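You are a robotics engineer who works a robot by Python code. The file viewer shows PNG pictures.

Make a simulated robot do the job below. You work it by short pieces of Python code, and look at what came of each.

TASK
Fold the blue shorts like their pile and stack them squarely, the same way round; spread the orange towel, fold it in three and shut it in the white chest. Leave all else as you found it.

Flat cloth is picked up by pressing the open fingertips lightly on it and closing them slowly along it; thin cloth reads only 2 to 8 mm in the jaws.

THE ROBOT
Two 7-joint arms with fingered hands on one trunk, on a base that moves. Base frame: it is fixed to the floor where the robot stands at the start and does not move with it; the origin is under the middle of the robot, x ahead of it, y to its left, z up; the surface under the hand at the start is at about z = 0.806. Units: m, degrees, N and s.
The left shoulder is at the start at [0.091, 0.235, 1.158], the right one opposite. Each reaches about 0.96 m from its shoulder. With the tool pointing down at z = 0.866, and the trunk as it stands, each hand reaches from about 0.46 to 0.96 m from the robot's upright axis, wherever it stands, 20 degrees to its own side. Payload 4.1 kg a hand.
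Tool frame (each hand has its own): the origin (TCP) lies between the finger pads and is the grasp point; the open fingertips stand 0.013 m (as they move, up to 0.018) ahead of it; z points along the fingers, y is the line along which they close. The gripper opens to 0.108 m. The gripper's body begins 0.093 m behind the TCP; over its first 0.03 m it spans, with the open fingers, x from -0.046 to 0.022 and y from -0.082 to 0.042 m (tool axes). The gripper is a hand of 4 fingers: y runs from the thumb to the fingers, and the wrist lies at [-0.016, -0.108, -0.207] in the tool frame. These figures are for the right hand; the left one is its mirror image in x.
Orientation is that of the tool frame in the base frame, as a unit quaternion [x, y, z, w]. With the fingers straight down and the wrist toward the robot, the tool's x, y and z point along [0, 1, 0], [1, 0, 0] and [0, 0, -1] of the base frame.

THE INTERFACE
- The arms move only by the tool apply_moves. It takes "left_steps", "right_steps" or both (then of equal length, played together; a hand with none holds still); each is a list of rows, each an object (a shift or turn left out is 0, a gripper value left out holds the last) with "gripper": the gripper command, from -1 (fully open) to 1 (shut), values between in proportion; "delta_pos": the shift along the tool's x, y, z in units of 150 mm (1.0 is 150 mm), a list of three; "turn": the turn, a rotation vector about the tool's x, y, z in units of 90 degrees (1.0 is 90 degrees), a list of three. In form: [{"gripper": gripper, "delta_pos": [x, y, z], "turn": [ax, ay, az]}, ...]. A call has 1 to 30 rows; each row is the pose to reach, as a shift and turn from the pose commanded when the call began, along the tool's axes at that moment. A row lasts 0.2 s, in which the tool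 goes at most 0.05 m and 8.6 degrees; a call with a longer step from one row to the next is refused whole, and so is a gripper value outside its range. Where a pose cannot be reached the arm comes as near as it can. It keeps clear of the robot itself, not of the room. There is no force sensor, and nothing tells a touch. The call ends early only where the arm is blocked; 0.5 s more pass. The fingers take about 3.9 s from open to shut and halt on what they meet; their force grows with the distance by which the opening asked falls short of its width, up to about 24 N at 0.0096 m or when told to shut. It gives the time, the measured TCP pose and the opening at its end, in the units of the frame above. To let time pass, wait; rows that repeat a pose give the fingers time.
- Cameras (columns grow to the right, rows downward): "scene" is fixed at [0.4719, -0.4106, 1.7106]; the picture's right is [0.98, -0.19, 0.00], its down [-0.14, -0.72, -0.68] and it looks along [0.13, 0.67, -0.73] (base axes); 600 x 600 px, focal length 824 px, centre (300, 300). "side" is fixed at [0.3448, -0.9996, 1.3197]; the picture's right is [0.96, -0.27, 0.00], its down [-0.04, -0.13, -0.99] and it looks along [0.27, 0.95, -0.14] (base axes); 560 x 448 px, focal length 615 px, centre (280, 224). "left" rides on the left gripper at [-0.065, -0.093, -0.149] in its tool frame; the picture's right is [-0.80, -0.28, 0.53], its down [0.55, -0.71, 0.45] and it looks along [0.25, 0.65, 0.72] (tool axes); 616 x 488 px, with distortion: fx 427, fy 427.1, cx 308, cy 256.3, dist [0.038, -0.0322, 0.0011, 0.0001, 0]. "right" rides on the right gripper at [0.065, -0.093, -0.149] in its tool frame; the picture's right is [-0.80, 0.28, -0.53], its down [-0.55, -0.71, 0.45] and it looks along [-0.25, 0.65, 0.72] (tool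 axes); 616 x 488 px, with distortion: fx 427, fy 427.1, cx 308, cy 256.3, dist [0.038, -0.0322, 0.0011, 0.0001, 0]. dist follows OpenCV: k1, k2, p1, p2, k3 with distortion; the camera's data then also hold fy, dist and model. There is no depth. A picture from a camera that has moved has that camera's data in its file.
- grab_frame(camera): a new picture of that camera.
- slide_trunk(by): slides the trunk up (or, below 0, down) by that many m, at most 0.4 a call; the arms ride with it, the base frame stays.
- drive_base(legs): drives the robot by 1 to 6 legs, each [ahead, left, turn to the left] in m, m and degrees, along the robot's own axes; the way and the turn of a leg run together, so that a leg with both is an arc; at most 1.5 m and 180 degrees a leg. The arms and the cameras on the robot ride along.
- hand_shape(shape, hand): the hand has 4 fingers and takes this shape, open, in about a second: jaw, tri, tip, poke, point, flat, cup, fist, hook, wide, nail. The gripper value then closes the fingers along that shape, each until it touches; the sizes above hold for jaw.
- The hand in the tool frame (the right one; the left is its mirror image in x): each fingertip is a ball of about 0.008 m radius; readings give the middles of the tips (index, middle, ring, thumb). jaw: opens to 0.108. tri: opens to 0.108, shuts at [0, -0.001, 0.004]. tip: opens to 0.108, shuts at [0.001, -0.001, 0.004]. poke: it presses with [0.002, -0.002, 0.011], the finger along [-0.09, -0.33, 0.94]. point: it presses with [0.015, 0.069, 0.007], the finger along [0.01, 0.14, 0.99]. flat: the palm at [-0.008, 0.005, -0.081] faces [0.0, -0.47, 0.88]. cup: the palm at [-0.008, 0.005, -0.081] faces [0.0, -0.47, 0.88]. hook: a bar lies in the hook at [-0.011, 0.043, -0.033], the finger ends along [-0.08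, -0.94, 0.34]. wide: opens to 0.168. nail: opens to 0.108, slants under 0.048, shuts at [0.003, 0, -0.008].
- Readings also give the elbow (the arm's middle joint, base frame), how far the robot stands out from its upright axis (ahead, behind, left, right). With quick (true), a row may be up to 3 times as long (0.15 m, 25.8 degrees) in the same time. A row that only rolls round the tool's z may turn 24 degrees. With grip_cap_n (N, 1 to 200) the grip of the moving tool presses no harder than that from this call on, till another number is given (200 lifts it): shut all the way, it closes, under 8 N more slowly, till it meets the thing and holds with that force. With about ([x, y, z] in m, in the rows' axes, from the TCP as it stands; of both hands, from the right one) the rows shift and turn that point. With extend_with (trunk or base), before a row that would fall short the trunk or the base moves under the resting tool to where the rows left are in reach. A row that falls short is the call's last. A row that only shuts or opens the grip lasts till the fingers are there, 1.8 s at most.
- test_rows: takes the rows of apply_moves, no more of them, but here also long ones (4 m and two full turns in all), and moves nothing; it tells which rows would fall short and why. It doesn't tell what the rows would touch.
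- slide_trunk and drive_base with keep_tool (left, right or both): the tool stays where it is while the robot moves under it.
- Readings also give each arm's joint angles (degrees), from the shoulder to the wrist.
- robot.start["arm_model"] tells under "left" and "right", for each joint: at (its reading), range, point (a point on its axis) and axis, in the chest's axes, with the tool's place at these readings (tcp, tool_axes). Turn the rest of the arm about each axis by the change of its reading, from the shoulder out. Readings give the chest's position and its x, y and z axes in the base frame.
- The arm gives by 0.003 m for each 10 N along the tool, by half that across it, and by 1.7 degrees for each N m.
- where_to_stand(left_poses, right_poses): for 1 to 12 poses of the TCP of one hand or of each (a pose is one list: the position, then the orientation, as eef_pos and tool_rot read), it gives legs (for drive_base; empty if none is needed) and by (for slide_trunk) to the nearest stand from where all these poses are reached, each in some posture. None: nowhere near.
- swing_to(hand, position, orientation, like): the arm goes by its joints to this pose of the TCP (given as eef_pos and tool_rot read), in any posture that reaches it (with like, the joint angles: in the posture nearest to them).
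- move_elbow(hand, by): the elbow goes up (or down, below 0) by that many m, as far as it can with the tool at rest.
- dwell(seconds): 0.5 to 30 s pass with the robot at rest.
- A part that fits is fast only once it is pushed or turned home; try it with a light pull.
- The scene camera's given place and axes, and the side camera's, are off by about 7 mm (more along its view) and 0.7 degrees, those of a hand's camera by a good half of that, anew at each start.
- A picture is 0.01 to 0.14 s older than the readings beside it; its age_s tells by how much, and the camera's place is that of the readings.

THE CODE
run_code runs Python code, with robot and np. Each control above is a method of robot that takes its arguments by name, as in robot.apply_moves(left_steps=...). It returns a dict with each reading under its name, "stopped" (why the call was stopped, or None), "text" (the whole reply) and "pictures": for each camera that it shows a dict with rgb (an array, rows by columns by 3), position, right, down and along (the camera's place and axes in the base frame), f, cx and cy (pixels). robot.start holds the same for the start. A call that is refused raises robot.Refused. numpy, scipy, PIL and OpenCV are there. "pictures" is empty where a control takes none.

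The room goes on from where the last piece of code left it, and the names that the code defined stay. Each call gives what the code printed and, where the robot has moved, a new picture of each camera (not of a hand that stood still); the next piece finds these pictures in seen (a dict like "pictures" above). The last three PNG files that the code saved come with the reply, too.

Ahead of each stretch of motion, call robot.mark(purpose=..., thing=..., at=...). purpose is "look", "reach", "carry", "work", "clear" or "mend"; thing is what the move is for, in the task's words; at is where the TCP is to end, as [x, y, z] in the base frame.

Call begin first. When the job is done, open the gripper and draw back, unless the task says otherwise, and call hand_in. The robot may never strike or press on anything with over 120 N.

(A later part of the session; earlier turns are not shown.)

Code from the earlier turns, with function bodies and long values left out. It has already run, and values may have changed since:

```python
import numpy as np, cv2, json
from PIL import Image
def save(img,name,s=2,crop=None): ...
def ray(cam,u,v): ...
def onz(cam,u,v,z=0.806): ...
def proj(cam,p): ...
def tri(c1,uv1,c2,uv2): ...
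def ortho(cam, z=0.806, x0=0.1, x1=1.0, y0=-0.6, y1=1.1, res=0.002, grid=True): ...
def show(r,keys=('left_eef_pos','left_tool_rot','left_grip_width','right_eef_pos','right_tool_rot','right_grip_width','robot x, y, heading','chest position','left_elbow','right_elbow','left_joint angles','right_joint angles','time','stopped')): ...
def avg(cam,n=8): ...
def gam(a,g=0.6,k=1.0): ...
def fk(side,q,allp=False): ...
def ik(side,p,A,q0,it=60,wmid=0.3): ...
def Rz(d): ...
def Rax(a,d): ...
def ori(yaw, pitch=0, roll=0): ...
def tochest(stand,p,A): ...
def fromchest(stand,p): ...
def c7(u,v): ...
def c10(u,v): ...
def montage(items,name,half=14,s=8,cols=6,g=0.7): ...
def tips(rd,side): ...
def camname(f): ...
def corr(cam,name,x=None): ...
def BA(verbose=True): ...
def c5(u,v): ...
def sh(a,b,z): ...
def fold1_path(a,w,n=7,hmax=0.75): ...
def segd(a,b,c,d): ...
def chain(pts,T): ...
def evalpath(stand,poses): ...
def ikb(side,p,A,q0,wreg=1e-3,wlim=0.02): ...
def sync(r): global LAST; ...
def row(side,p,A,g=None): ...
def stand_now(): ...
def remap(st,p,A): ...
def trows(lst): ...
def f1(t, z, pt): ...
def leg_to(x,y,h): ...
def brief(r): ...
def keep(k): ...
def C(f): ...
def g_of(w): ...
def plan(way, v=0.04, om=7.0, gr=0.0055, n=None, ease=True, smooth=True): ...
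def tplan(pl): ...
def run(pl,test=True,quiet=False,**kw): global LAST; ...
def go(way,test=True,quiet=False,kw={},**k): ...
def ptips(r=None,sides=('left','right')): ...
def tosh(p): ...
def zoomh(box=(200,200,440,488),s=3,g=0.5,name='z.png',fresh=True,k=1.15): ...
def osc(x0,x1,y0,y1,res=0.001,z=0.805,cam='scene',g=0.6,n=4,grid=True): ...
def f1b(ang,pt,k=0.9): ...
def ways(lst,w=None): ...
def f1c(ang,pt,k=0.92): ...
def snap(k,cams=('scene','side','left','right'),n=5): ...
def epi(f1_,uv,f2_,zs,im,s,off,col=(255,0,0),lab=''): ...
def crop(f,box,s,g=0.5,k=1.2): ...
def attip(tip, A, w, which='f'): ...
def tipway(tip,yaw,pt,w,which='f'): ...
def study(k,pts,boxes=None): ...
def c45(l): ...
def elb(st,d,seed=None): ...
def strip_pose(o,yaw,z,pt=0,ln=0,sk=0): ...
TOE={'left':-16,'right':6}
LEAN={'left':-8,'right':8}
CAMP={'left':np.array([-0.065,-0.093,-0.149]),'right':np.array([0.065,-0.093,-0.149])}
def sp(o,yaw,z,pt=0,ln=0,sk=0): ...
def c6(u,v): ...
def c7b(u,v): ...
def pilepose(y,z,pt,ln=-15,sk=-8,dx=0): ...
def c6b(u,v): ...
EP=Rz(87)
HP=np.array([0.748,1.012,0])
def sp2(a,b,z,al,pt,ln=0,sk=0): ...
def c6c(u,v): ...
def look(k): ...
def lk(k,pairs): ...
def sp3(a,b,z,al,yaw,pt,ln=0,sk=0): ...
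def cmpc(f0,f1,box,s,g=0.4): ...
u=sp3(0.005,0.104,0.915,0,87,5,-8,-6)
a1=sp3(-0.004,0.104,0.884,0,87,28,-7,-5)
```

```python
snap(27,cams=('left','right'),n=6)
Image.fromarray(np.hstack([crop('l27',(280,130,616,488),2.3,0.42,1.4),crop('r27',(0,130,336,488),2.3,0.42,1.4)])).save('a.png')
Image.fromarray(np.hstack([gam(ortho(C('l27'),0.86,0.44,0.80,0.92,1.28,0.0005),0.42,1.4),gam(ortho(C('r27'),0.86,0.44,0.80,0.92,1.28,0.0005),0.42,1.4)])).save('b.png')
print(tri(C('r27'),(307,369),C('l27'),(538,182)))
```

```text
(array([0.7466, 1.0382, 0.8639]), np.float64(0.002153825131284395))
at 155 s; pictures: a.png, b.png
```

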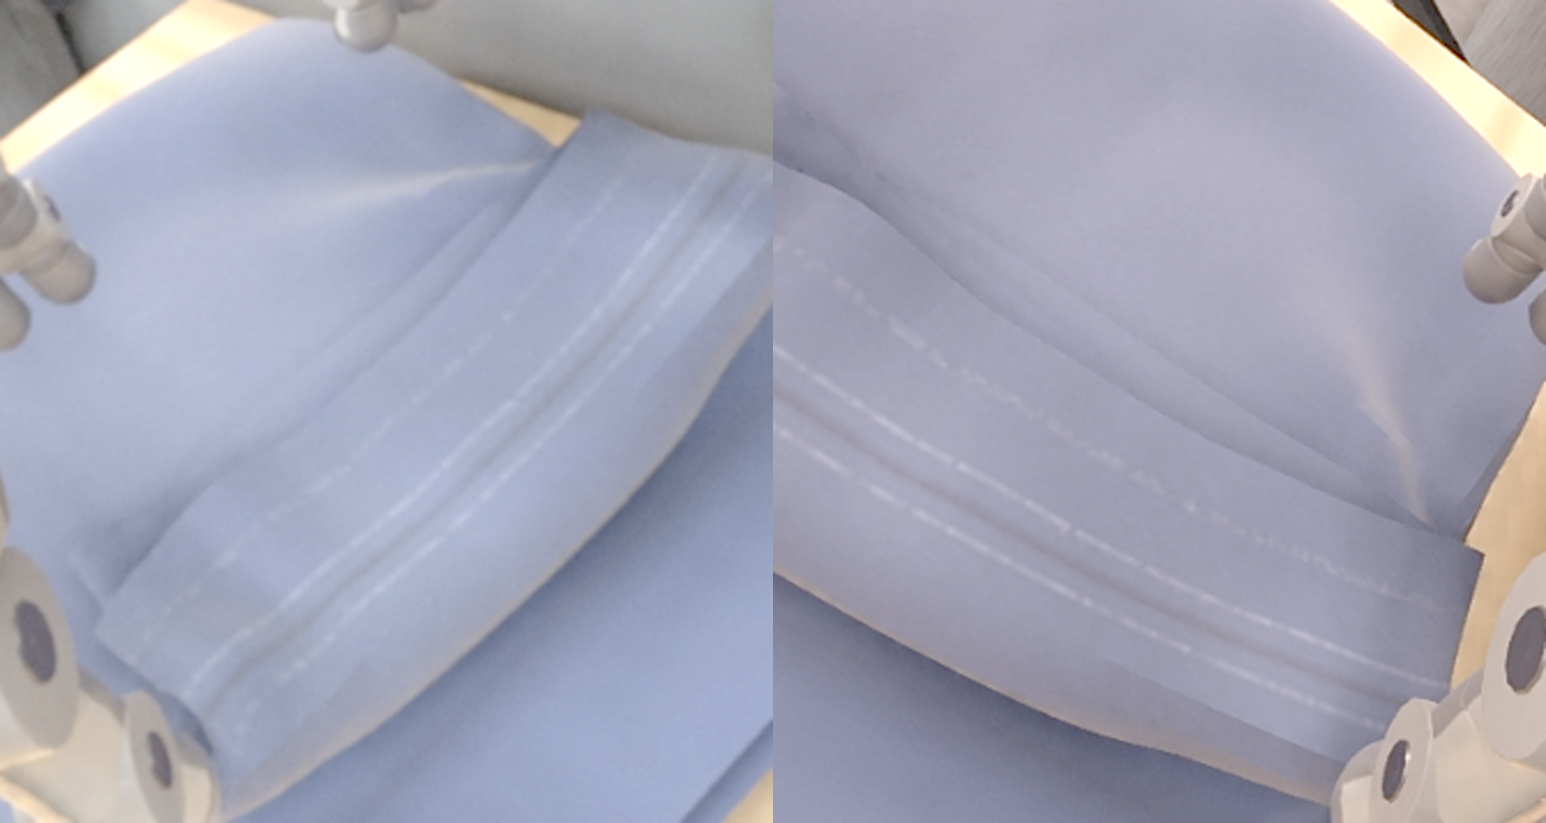

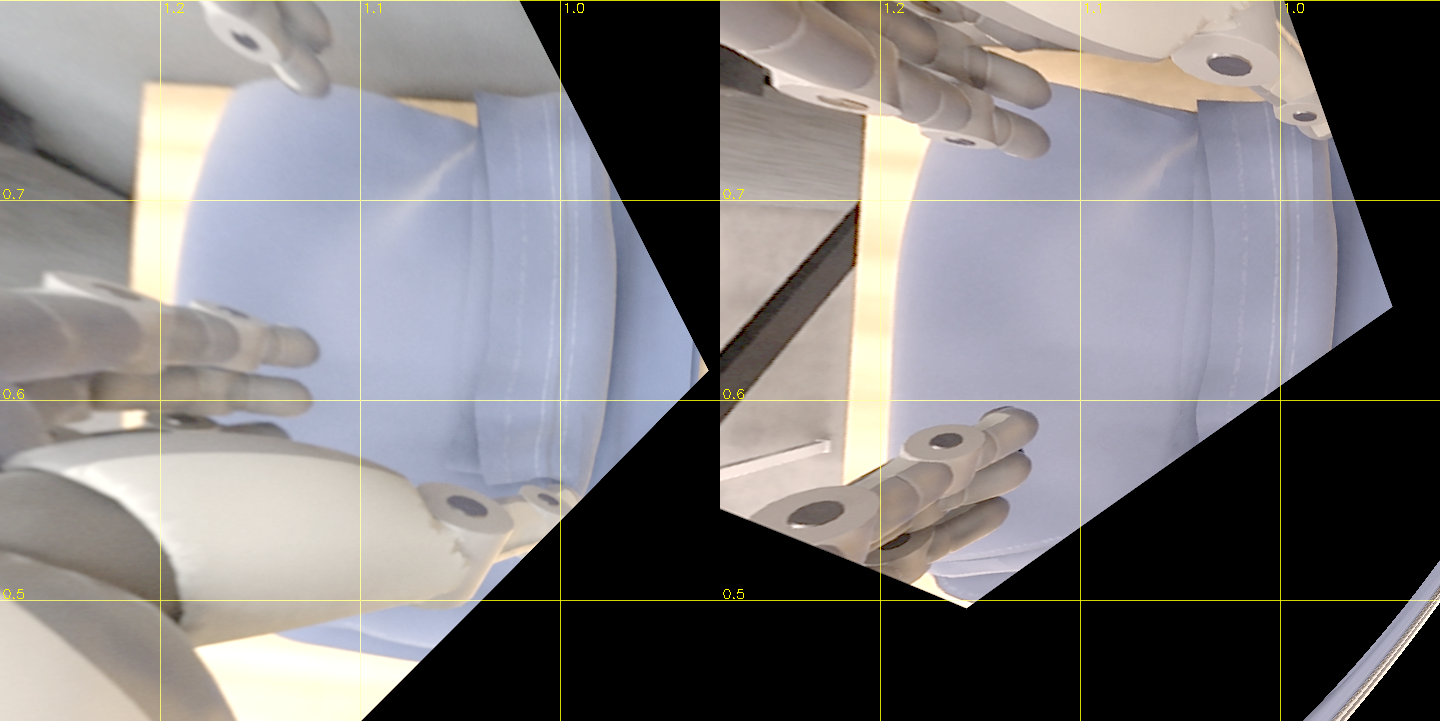

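```python
print(tri(C('sc27'),(140+(1330-675)/5.842,405/5.84),C('sd27'),(125+385/5,165+570/5)))
XF={'left':0.590,'right':0.714}
def sweep(y,z,pt,w=0.09):
    out={}
    for s in ('left','right'):
        A=Rz(87-4)@Rax([1,0,0],-4)@Rax([0,1,0],-pt)@ori(TOE[s]*0.8,0,LEAN[s]*0.9)
        out[s]=(attip([XF[s]+0.05*(y-1.04),y+(0.006 if s=='left' else 0),z],A,w),A)
    return out
lst=[sweep(1.082,0.885,-6),sweep(1.076,0.8555,-13),sweep(1.05,0.8525,-15),sweep(1.028,0.853,-15)]
lst2=[sweep(1.005,0.862,-15),sweep(0.975,0.870,-13),sweep(0.94,0.862,-11),sweep(0.905,0.856,-10),sweep(0.87,0.90,-5)]
print(trows([(stand_now(),d) for d in lst+lst2]))
print('camgap',np.linalg.norm(lst[2]['left'][0]+lst[2]['left'][1]@CAMP['left']-lst[2]['right'][0]-lst[2]['right'][1]@CAMP['right']))
robot.mark(purpose="work",thing="blue shorts",at=list(map(float,lst2[-2]['right'][0])))
R=go(ways(lst),v=0.014)
zoomh((0,60,440,488),1.7,g=0.42,k=1.4)
```

```text
(array([0.6401, 0.9957, 0.8593]), np.float64(0.0048298442010110305))
every row is in reach
camgap 0.08016607084107787
rows 9
left [0.57, 0.9869, 0.8699] w 0.0898 cmd-meas [ 0.0002  0.0005 -0.0007] q [84.7, 11.7, -81.3, 85.8, 58.0, -90.0, 141.6] elb [0.257, 1.214, 1.113]
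right [0.7108, 0.9787, 0.8707] w 0.0914 cmd-meas [ 0.0002 -0.0005  0.    ] q [68.5, 37.6, -47.8, 60.1, 83.8, -81.2, -29.2] elb [0.472, 0.703, 1.079]
base [-0.0864, 0.8481, 26.0] chest z 1.1427 t 156.9 stopped None
["left joints allow a turn about the tool's z of: [190.0, -50.0]", "right joints allow a turn about the tool's z of: [20.0, -20.0]"]
at 157 s; pictures: scene, right, left, side, z.png
```

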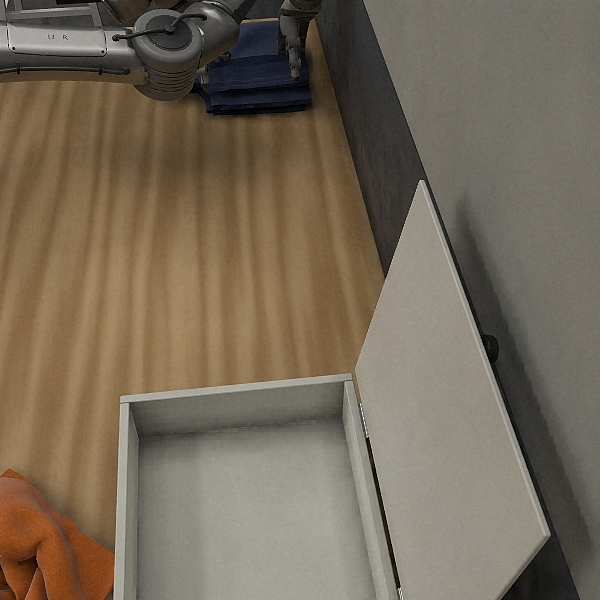

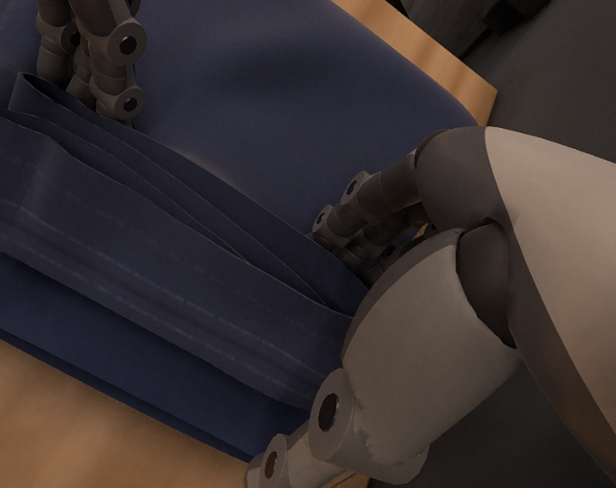

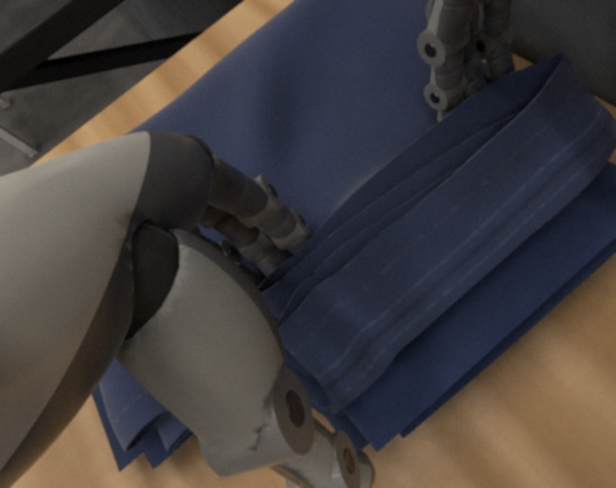

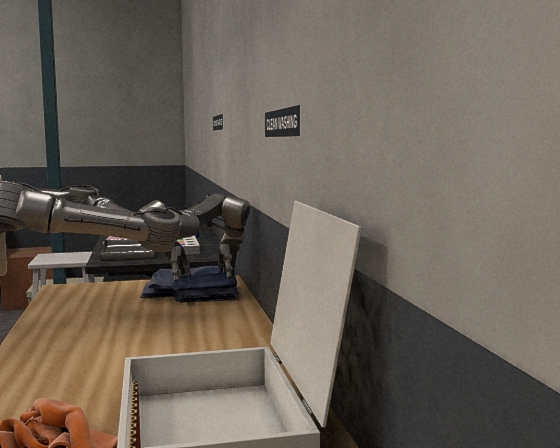

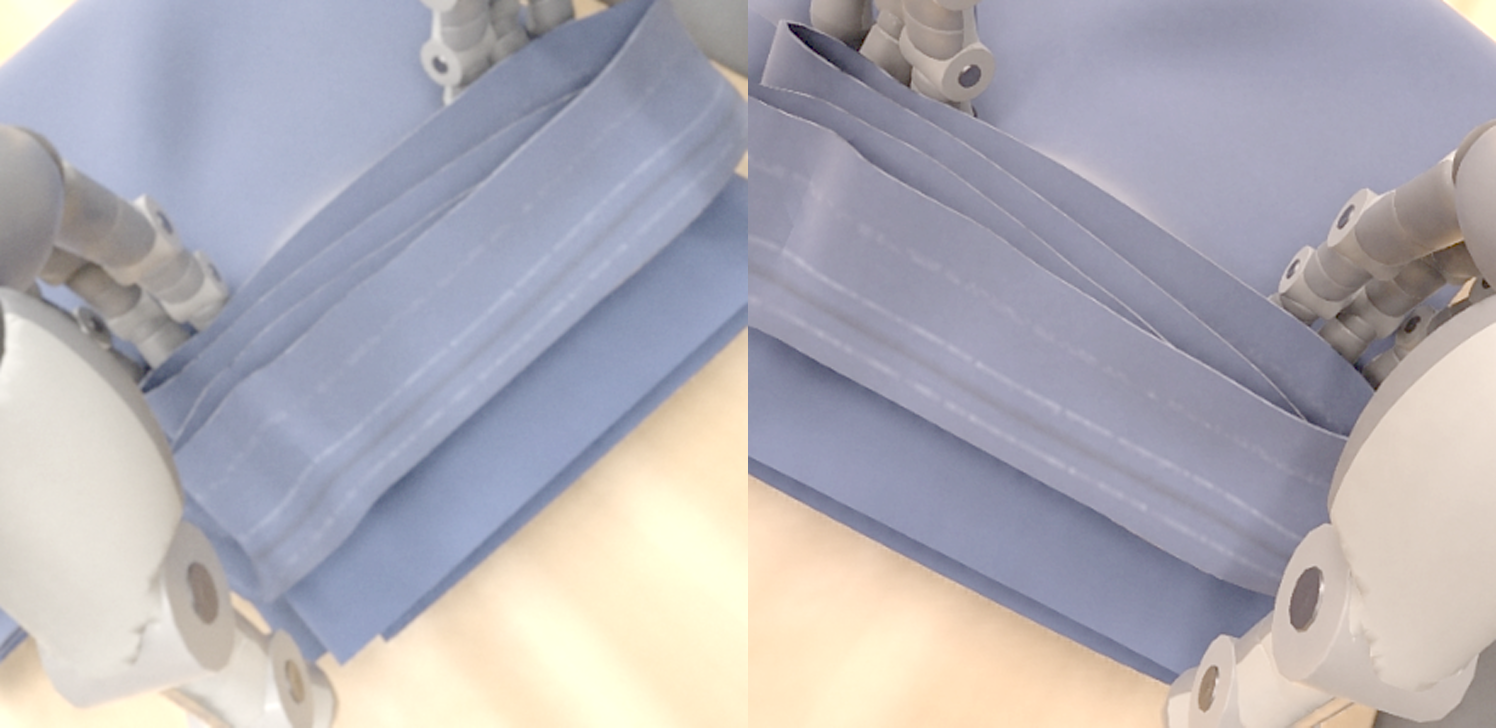

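```python
lst2=[sweep(1.005,0.860,-15),sweep(0.975,0.866,-14),sweep(0.945,0.859,-12),sweep(0.915,0.853,-11),sweep(0.89,0.865,-8),sweep(0.87,0.93,0)]
robot.mark(purpose="work",thing="blue shorts",at=list(map(float,lst2[-1]['right'][0])))
R=go(ways(lst2),v=0.016)
zoomh((0,0,440,488),1.6,g=0.42,k=1.4)
```

```text
rows 15
left [0.5625, 0.8266, 0.9329] w 0.0894 cmd-meas [ 0.0004 -0.0001  0.0002] q [108.3, -12.5, -90.5, 65.1, 75.3, -94.9, 146.6] elb [0.268, 1.015, 1.201]
right [0.7028, 0.8173, 0.9333] w 0.091 cmd-meas [ 0.0009 -0.      0.001 ] q [53.3, 62.1, -33.2, 82.0, 100.2, -78.0, -36.4] elb [0.44, 0.52, 1.086]
base [-0.0865, 0.848, 26.0] chest z 1.1429 t 161.1 stopped None
["left joints allow a turn about the tool's z of: [160.0, 0.0]", "right joints allow a turn about the tool's z of: [20.0, -40.0]"]
at 161 s; pictures: scene, right, left, side, z.png
```

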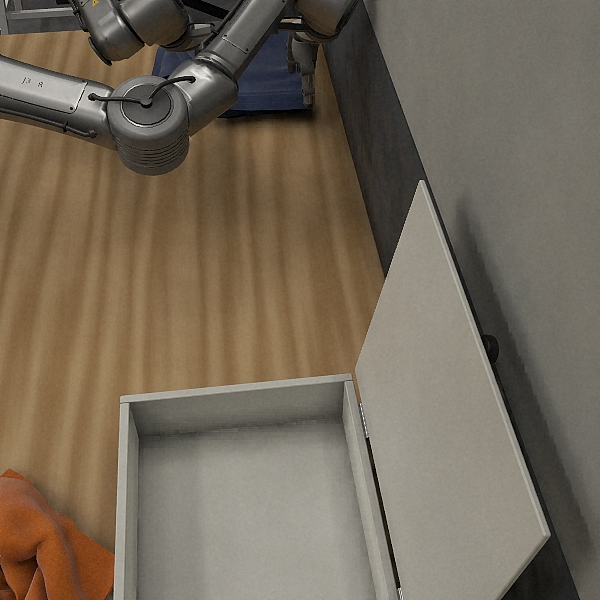

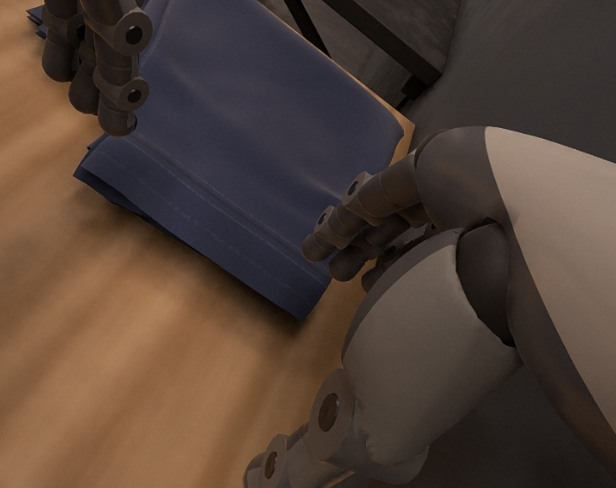

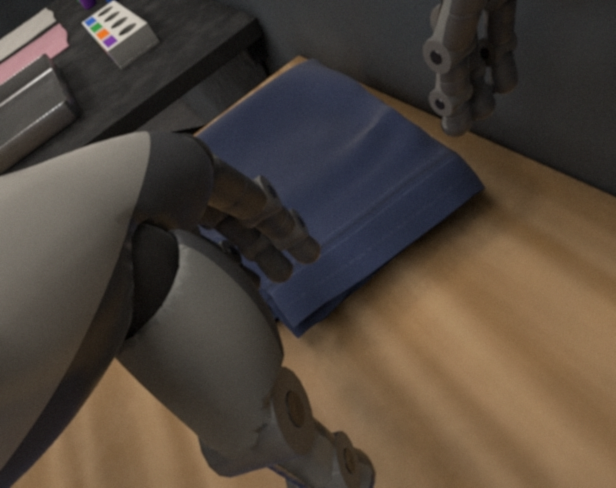

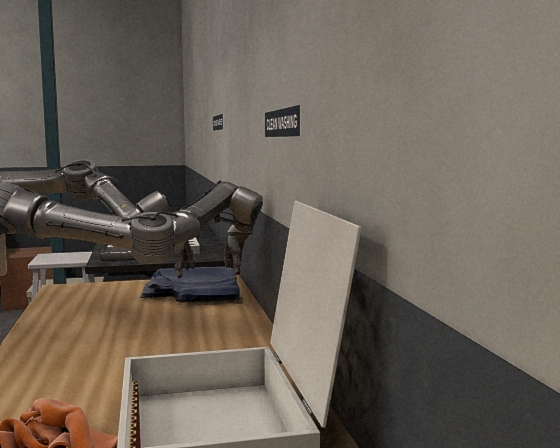

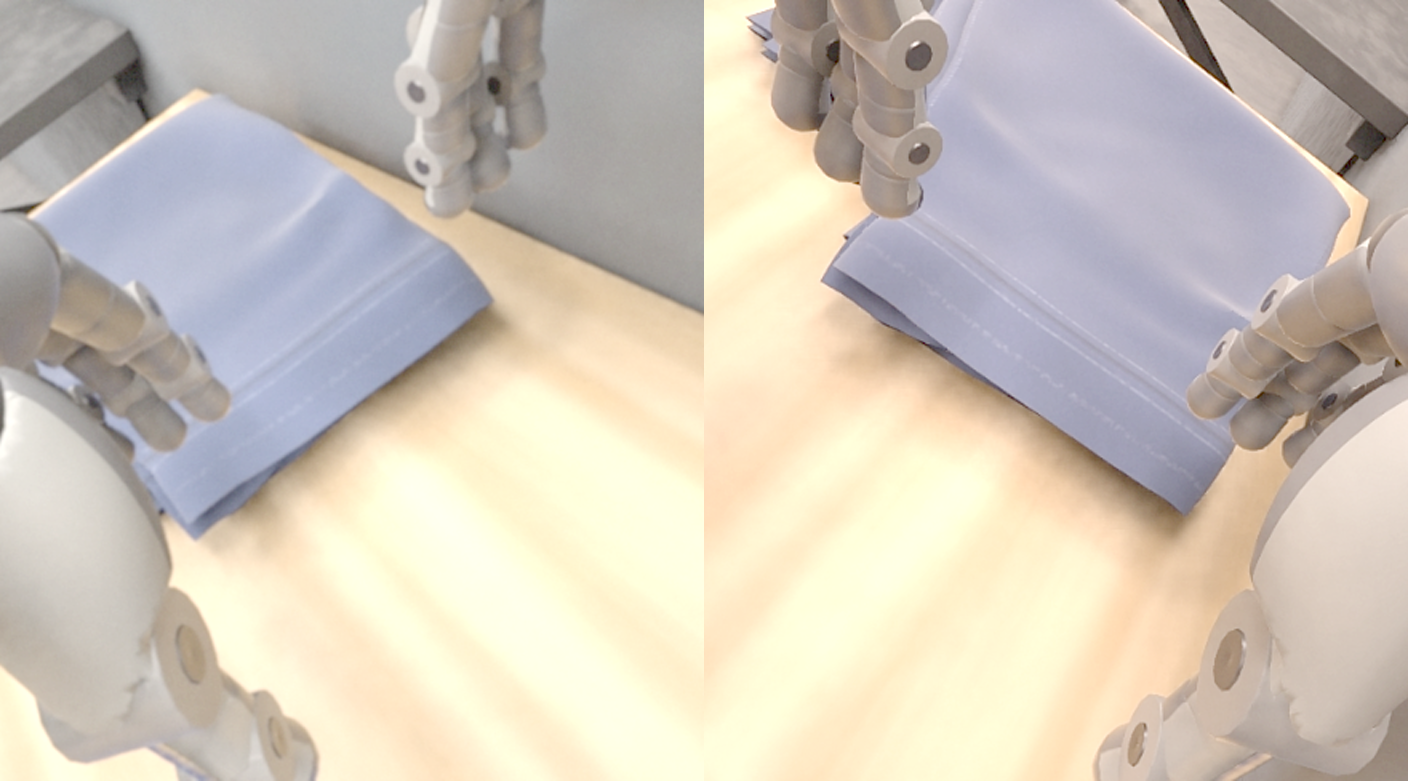

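```python
snap(28)
def pf(p): return (EP.T@(np.array(p)-HP))[:2].round(3)
for n,a_,b_ in [('waist far',(302,321),(484,187)),('waist near low',(73,176),(299,336)),('waist near top',(81,165),(295,329)),('crease far',(403,128),(311,60))]:
    p,e=tri(C('r28'),a_,C('l28'),b_); print(n,p.round(3),round(e,3),pf(p))
for n,p in [('pile waist far',[0.7435,0.9295,0]),('near',[0.5554,0.9409,0]),('crease far',[0.7553,1.19,0]),('crease near',[0.486,1.209,0])]: print(n,pf(p))
Image.fromarray(np.vstack([crop('sd1',(130,258,255,312),11,0.45,1.3),crop('sd28',(130,258,255,312),11,0.45,1.3)])).save('s.png')
```

```text
waist far [0.744 0.902 0.815] 0.001 [-0.11  -0.001]
waist near low [0.556 0.911 0.823] 0.001 [-0.111  0.187]
waist near top [0.557 0.915 0.83 ] 0.002 [-0.107  0.186]
crease far [0.776 1.169 0.85 ] 0.001 [ 0.158 -0.02 ]
pile waist far [-0.083  0.   ]
near [-0.081  0.189]
crease far [0.178 0.002]
crease near [0.183 0.272]
at 161 s; pictures: s.png
```

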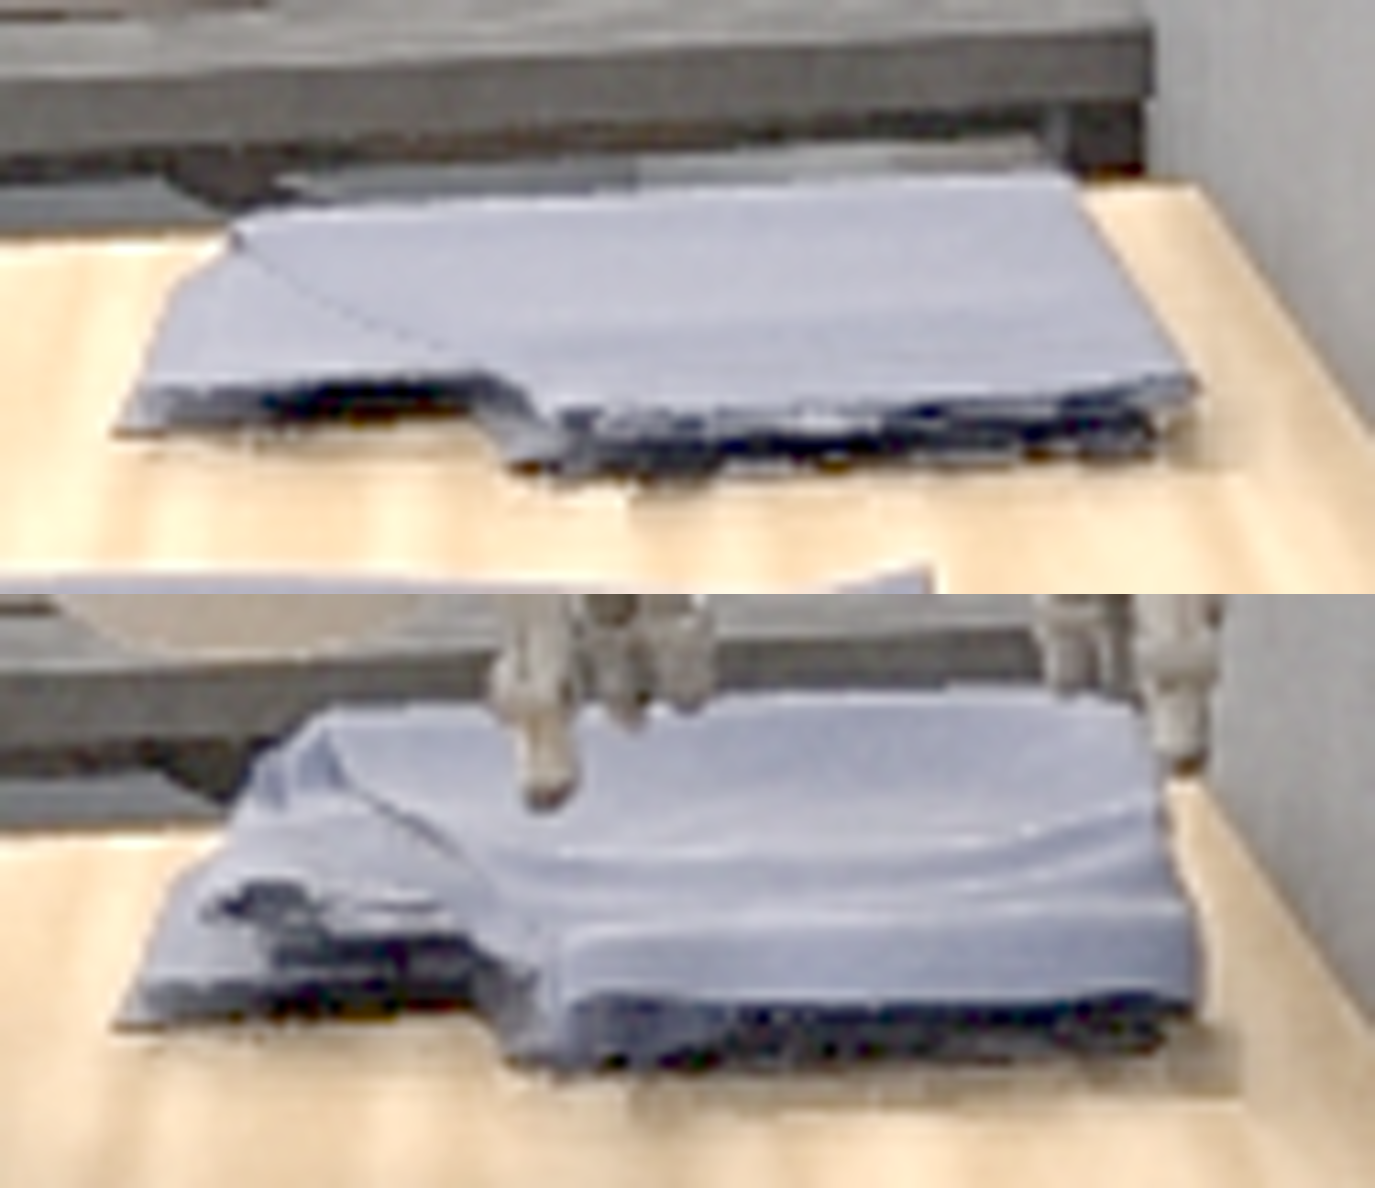

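```python
def pressp(y,z,dx=0):
    out={}
    for s,x in (('left',0.582),('right',0.708)):
        A=Rz(83)@ori(TOE[s]*0.8,0,LEAN[s]*0.8)
        out[s]=(np.array([x+dx,y,z]),A)
    return out
lst=[pressp(0.96,0.925),pressp(1.045,0.885),pressp(1.05,0.8485)]
print(trows([(stand_now(),d) for d in lst+[pressp(1.072,0.8485),pressp(1.06,0.95)]]))
robot.mark(purpose="work",thing="blue shorts",at=list(map(float,pressp(1.072,0.8485)['right'][0])))
R=go(ways(lst[:2]),v=0.03,quiet=True)
R=go(ways(lst[2:]),v=0.009); ptips()
```

```text
every row is in reach
rows 6
left [0.5813, 1.05, 0.852] w 0.0886 cmd-meas [ 0.0007  0.     -0.0035] q [95.4, 9.4, -100.3, 78.8, 66.7, -85.9, 140.4] elb [0.269, 1.183, 1.17]
right [0.7076, 1.0505, 0.8523] w 0.0903 cmd-meas [ 0.0004 -0.0005 -0.0038] q [66.5, 31.8, -42.0, 53.2, 88.5, -70.8, -37.2] elb [0.463, 0.732, 1.056]
base [-0.0865, 0.848, 25.9] chest z 1.1437 t 165.3 stopped None
["left joints allow a turn about the tool's z of: [170.0, -30.0]", "right joints allow a turn about the tool's z of: [10.0, -10.0]"]
left tool [[-0.0084, 0.0513, 0.0039], [0.0097, 0.0516, 0.0036], [0.0275, 0.0533, 0.0003], [0.0057, -0.0527, 0.0031]] z [0.8498 0.848  0.8494 0.8476]
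right tool [[0.0081, 0.0518, 0.0043], [-0.0091, 0.0514, 0.0041], [-0.0285, 0.0531, 0.0002], [-0.0061, -0.0529, 0.0029]] z [0.8494 0.8478 0.8496 0.8482]
at 165 s; pictures: scene, right, left, side
```

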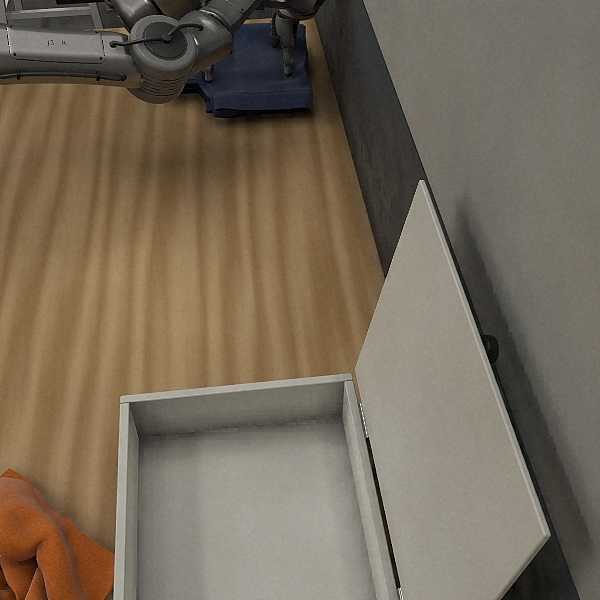

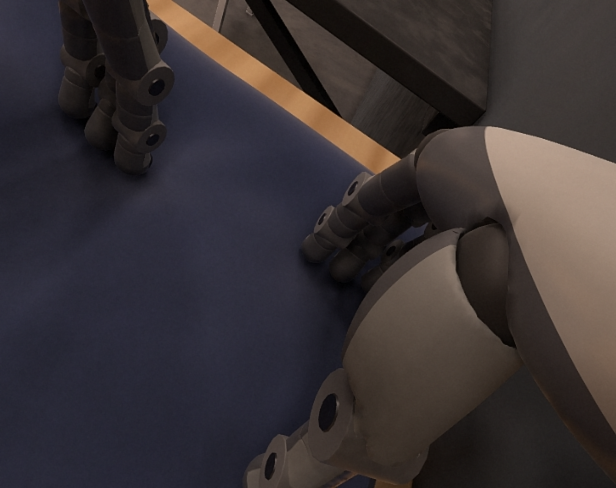

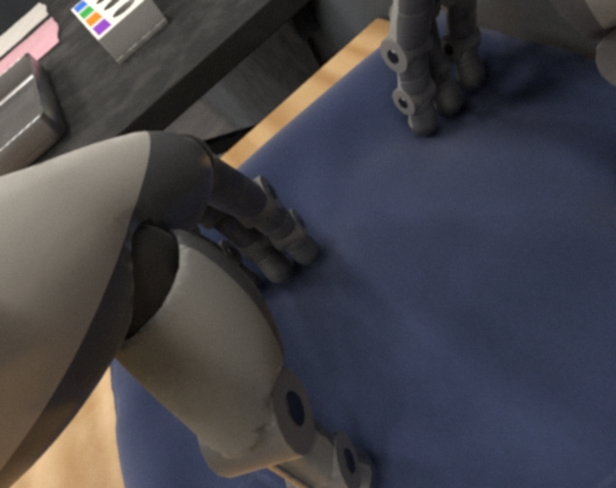

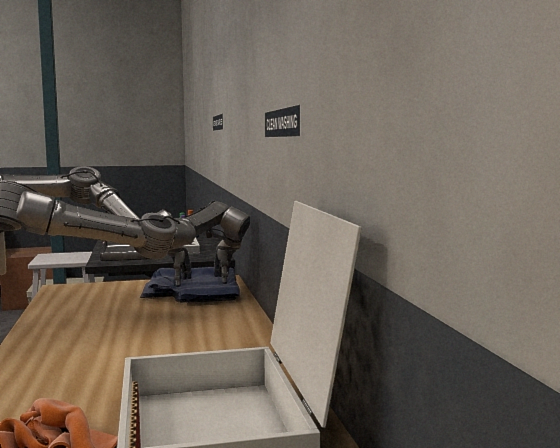

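```python
R=go(ways([pressp(1.051,0.8508),pressp(1.073,0.8508,-0.004)]),v=0.005,ease=False,quiet=True); brief(R)
robot.mark(purpose="clear",thing="blue shorts",at=[0.60,0.9,0.98])
up={'left':(np.array([0.46,1.02,1.0]),ori(40,0,-8)),'right':(np.array([0.60,0.80,1.0]),ori(55,0,4))}
R=go(ways([pressp(1.072,0.885,-0.004),pressp(1.04,0.945,-0.02),up]),v=0.03)
look(29)
```

```text
left [0.5773, 1.073, 0.8532] w 0.0903 cmd-meas [ 0.0007  0.     -0.0024] q [95.0, 12.8, -100.9, 81.7, 66.0, -84.8, 140.4] elb [0.263, 1.204, 1.177]
right [0.7049, 1.0717, 0.8532] w 0.0901 cmd-meas [-0.0009  0.0013 -0.0024] q [68.1, 29.2, -42.5, 50.3, 87.6, -70.2, -37.0] elb [0.461, 0.752, 1.062]
base [-0.0864, 0.848, 25.9] chest z 1.1457 t 166.9 stopped None
["left joints allow a turn about the tool's z of: [170.0, -30.0]", "right joints allow a turn about the tool's z of: [10.0, -10.0]"]
rows 14
left [0.4596, 1.0194, 1.0001] w 0.0886 cmd-meas [ 0.0004  0.0006 -0.0001] q [105.8, 32.4, -91.2, 121.1, 64.3, -83.9, 131.9] elb [0.205, 1.289, 1.288]
right [0.5991, 0.8002, 0.9991] w 0.0892 cmd-meas [ 0.0009 -0.0002  0.0009] q [40.6, 80.7, -27.3, 120.9, 83.9, -65.1, 21.0] elb [0.375, 0.412, 1.131]
base [-0.0865, 0.848, 26.0] chest z 1.1425 t 170.9 stopped None
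["left joints allow a turn about the tool's z of: [80.0, -60.0]", "right joints allow a turn about the tool's z of: [150.0, -190.0]"]
at 171 s; pictures: scene, right, left, side, a.png
```

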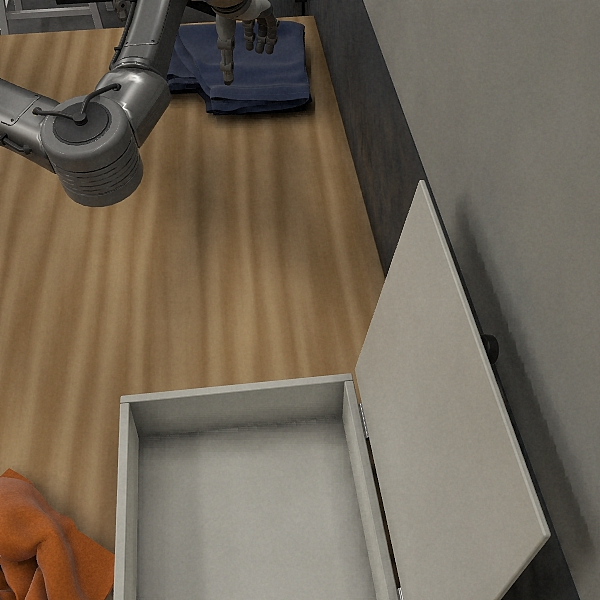

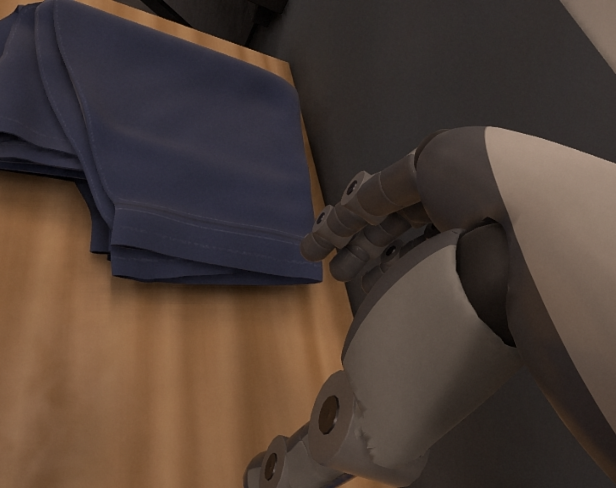

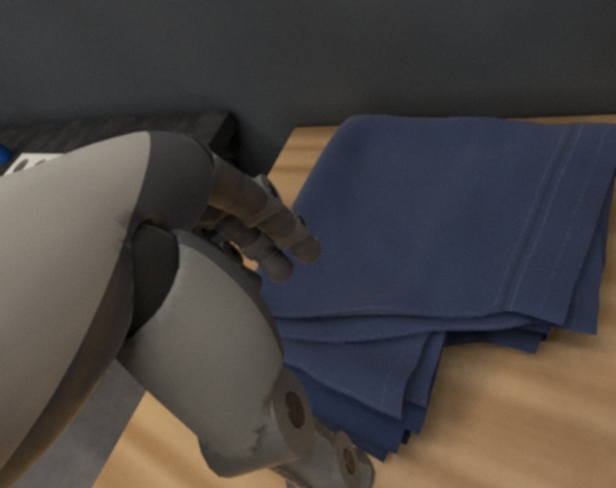

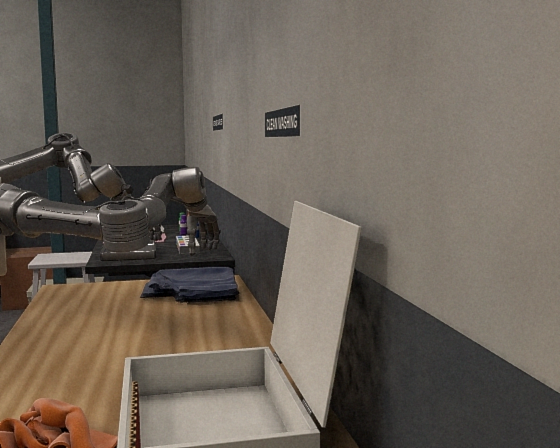

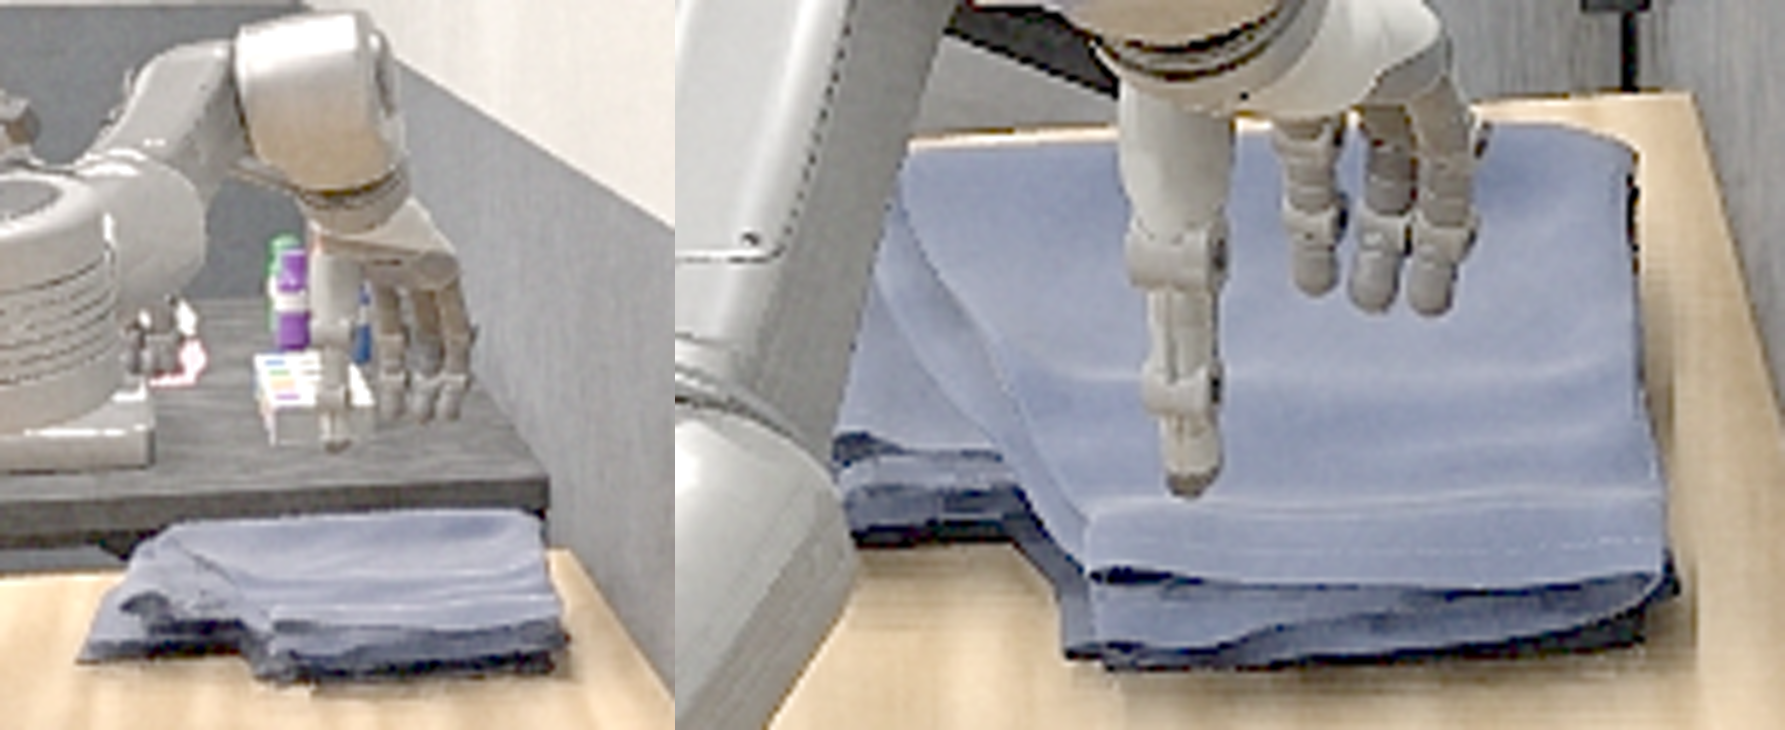

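```python
snap(29,cams=('left','right'))
for n,a_,b_ in [('waist near top',(111,243),(565,324)),('waist near low',(112,276),(596,334)),('pile low waist near',(90,250),(536,353))]:
    p,e=tri(C('r29'),a_,C('l29'),b_); print(n,p.round(3),round(e,3),pf(p))
def outline(im,z,x0,x1,y0,y1,res):
    pts=np.array([[0.7435,0.9295],[0.7553,1.19],[0.486,1.209],[0.475,1.165],[0.458,1.014],[0.545,1.01],[0.555,0.975],[0.5554,0.9409]])
    q=np.stack([(y1-pts[:,1])/res,(x1-pts[:,0])/res],1).round().astype(np.int32)
    im=im.copy(); cv2.polylines(im,[q],True,(255,0,0),1); return im
bx=(0.40,0.82,0.86,1.28,0.0006)
Image.fromarray(np.hstack([outline(gam(ortho(C(f),0.845,*bx),0.42,1.4),0,*bx) for f in ('l29','r29')])).save('b.png')
```

```text
waist near top [0.552 0.934 0.848] 0.0 [-0.088  0.192]
waist near low [0.555 0.916 0.83 ] 0.002 [-0.106  0.188]
pile low waist near [0.542 0.951 0.807] 0.001 [-0.072  0.202]
at 171 s; pictures: b.png
```

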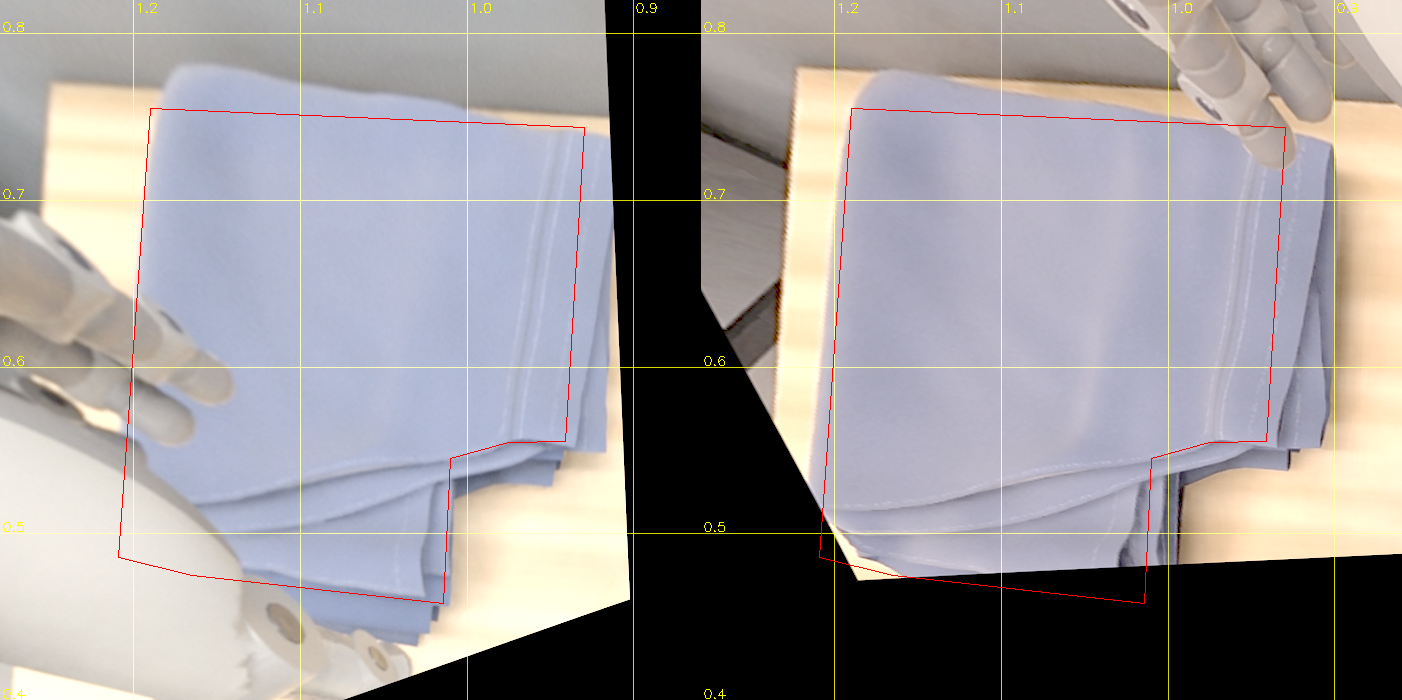

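```python
Image.fromarray(crop('r3',(150,0,420,205),5,0.7,1.15)).save('a.png')
Image.fromarray(np.hstack([crop('r5',(180,25,340,170),5.5,0.7,1.15),cv2.resize(crop('sc1',(0,460,125,600),5,0.7,1.15),(712,798))])).save('b.png')
Image.fromarray(crop('sd1',(0,390,130,448),10,0.7,1.15)).save('s.png')
```

```text
at 171 s; pictures: a.png, b.png, s.png
```

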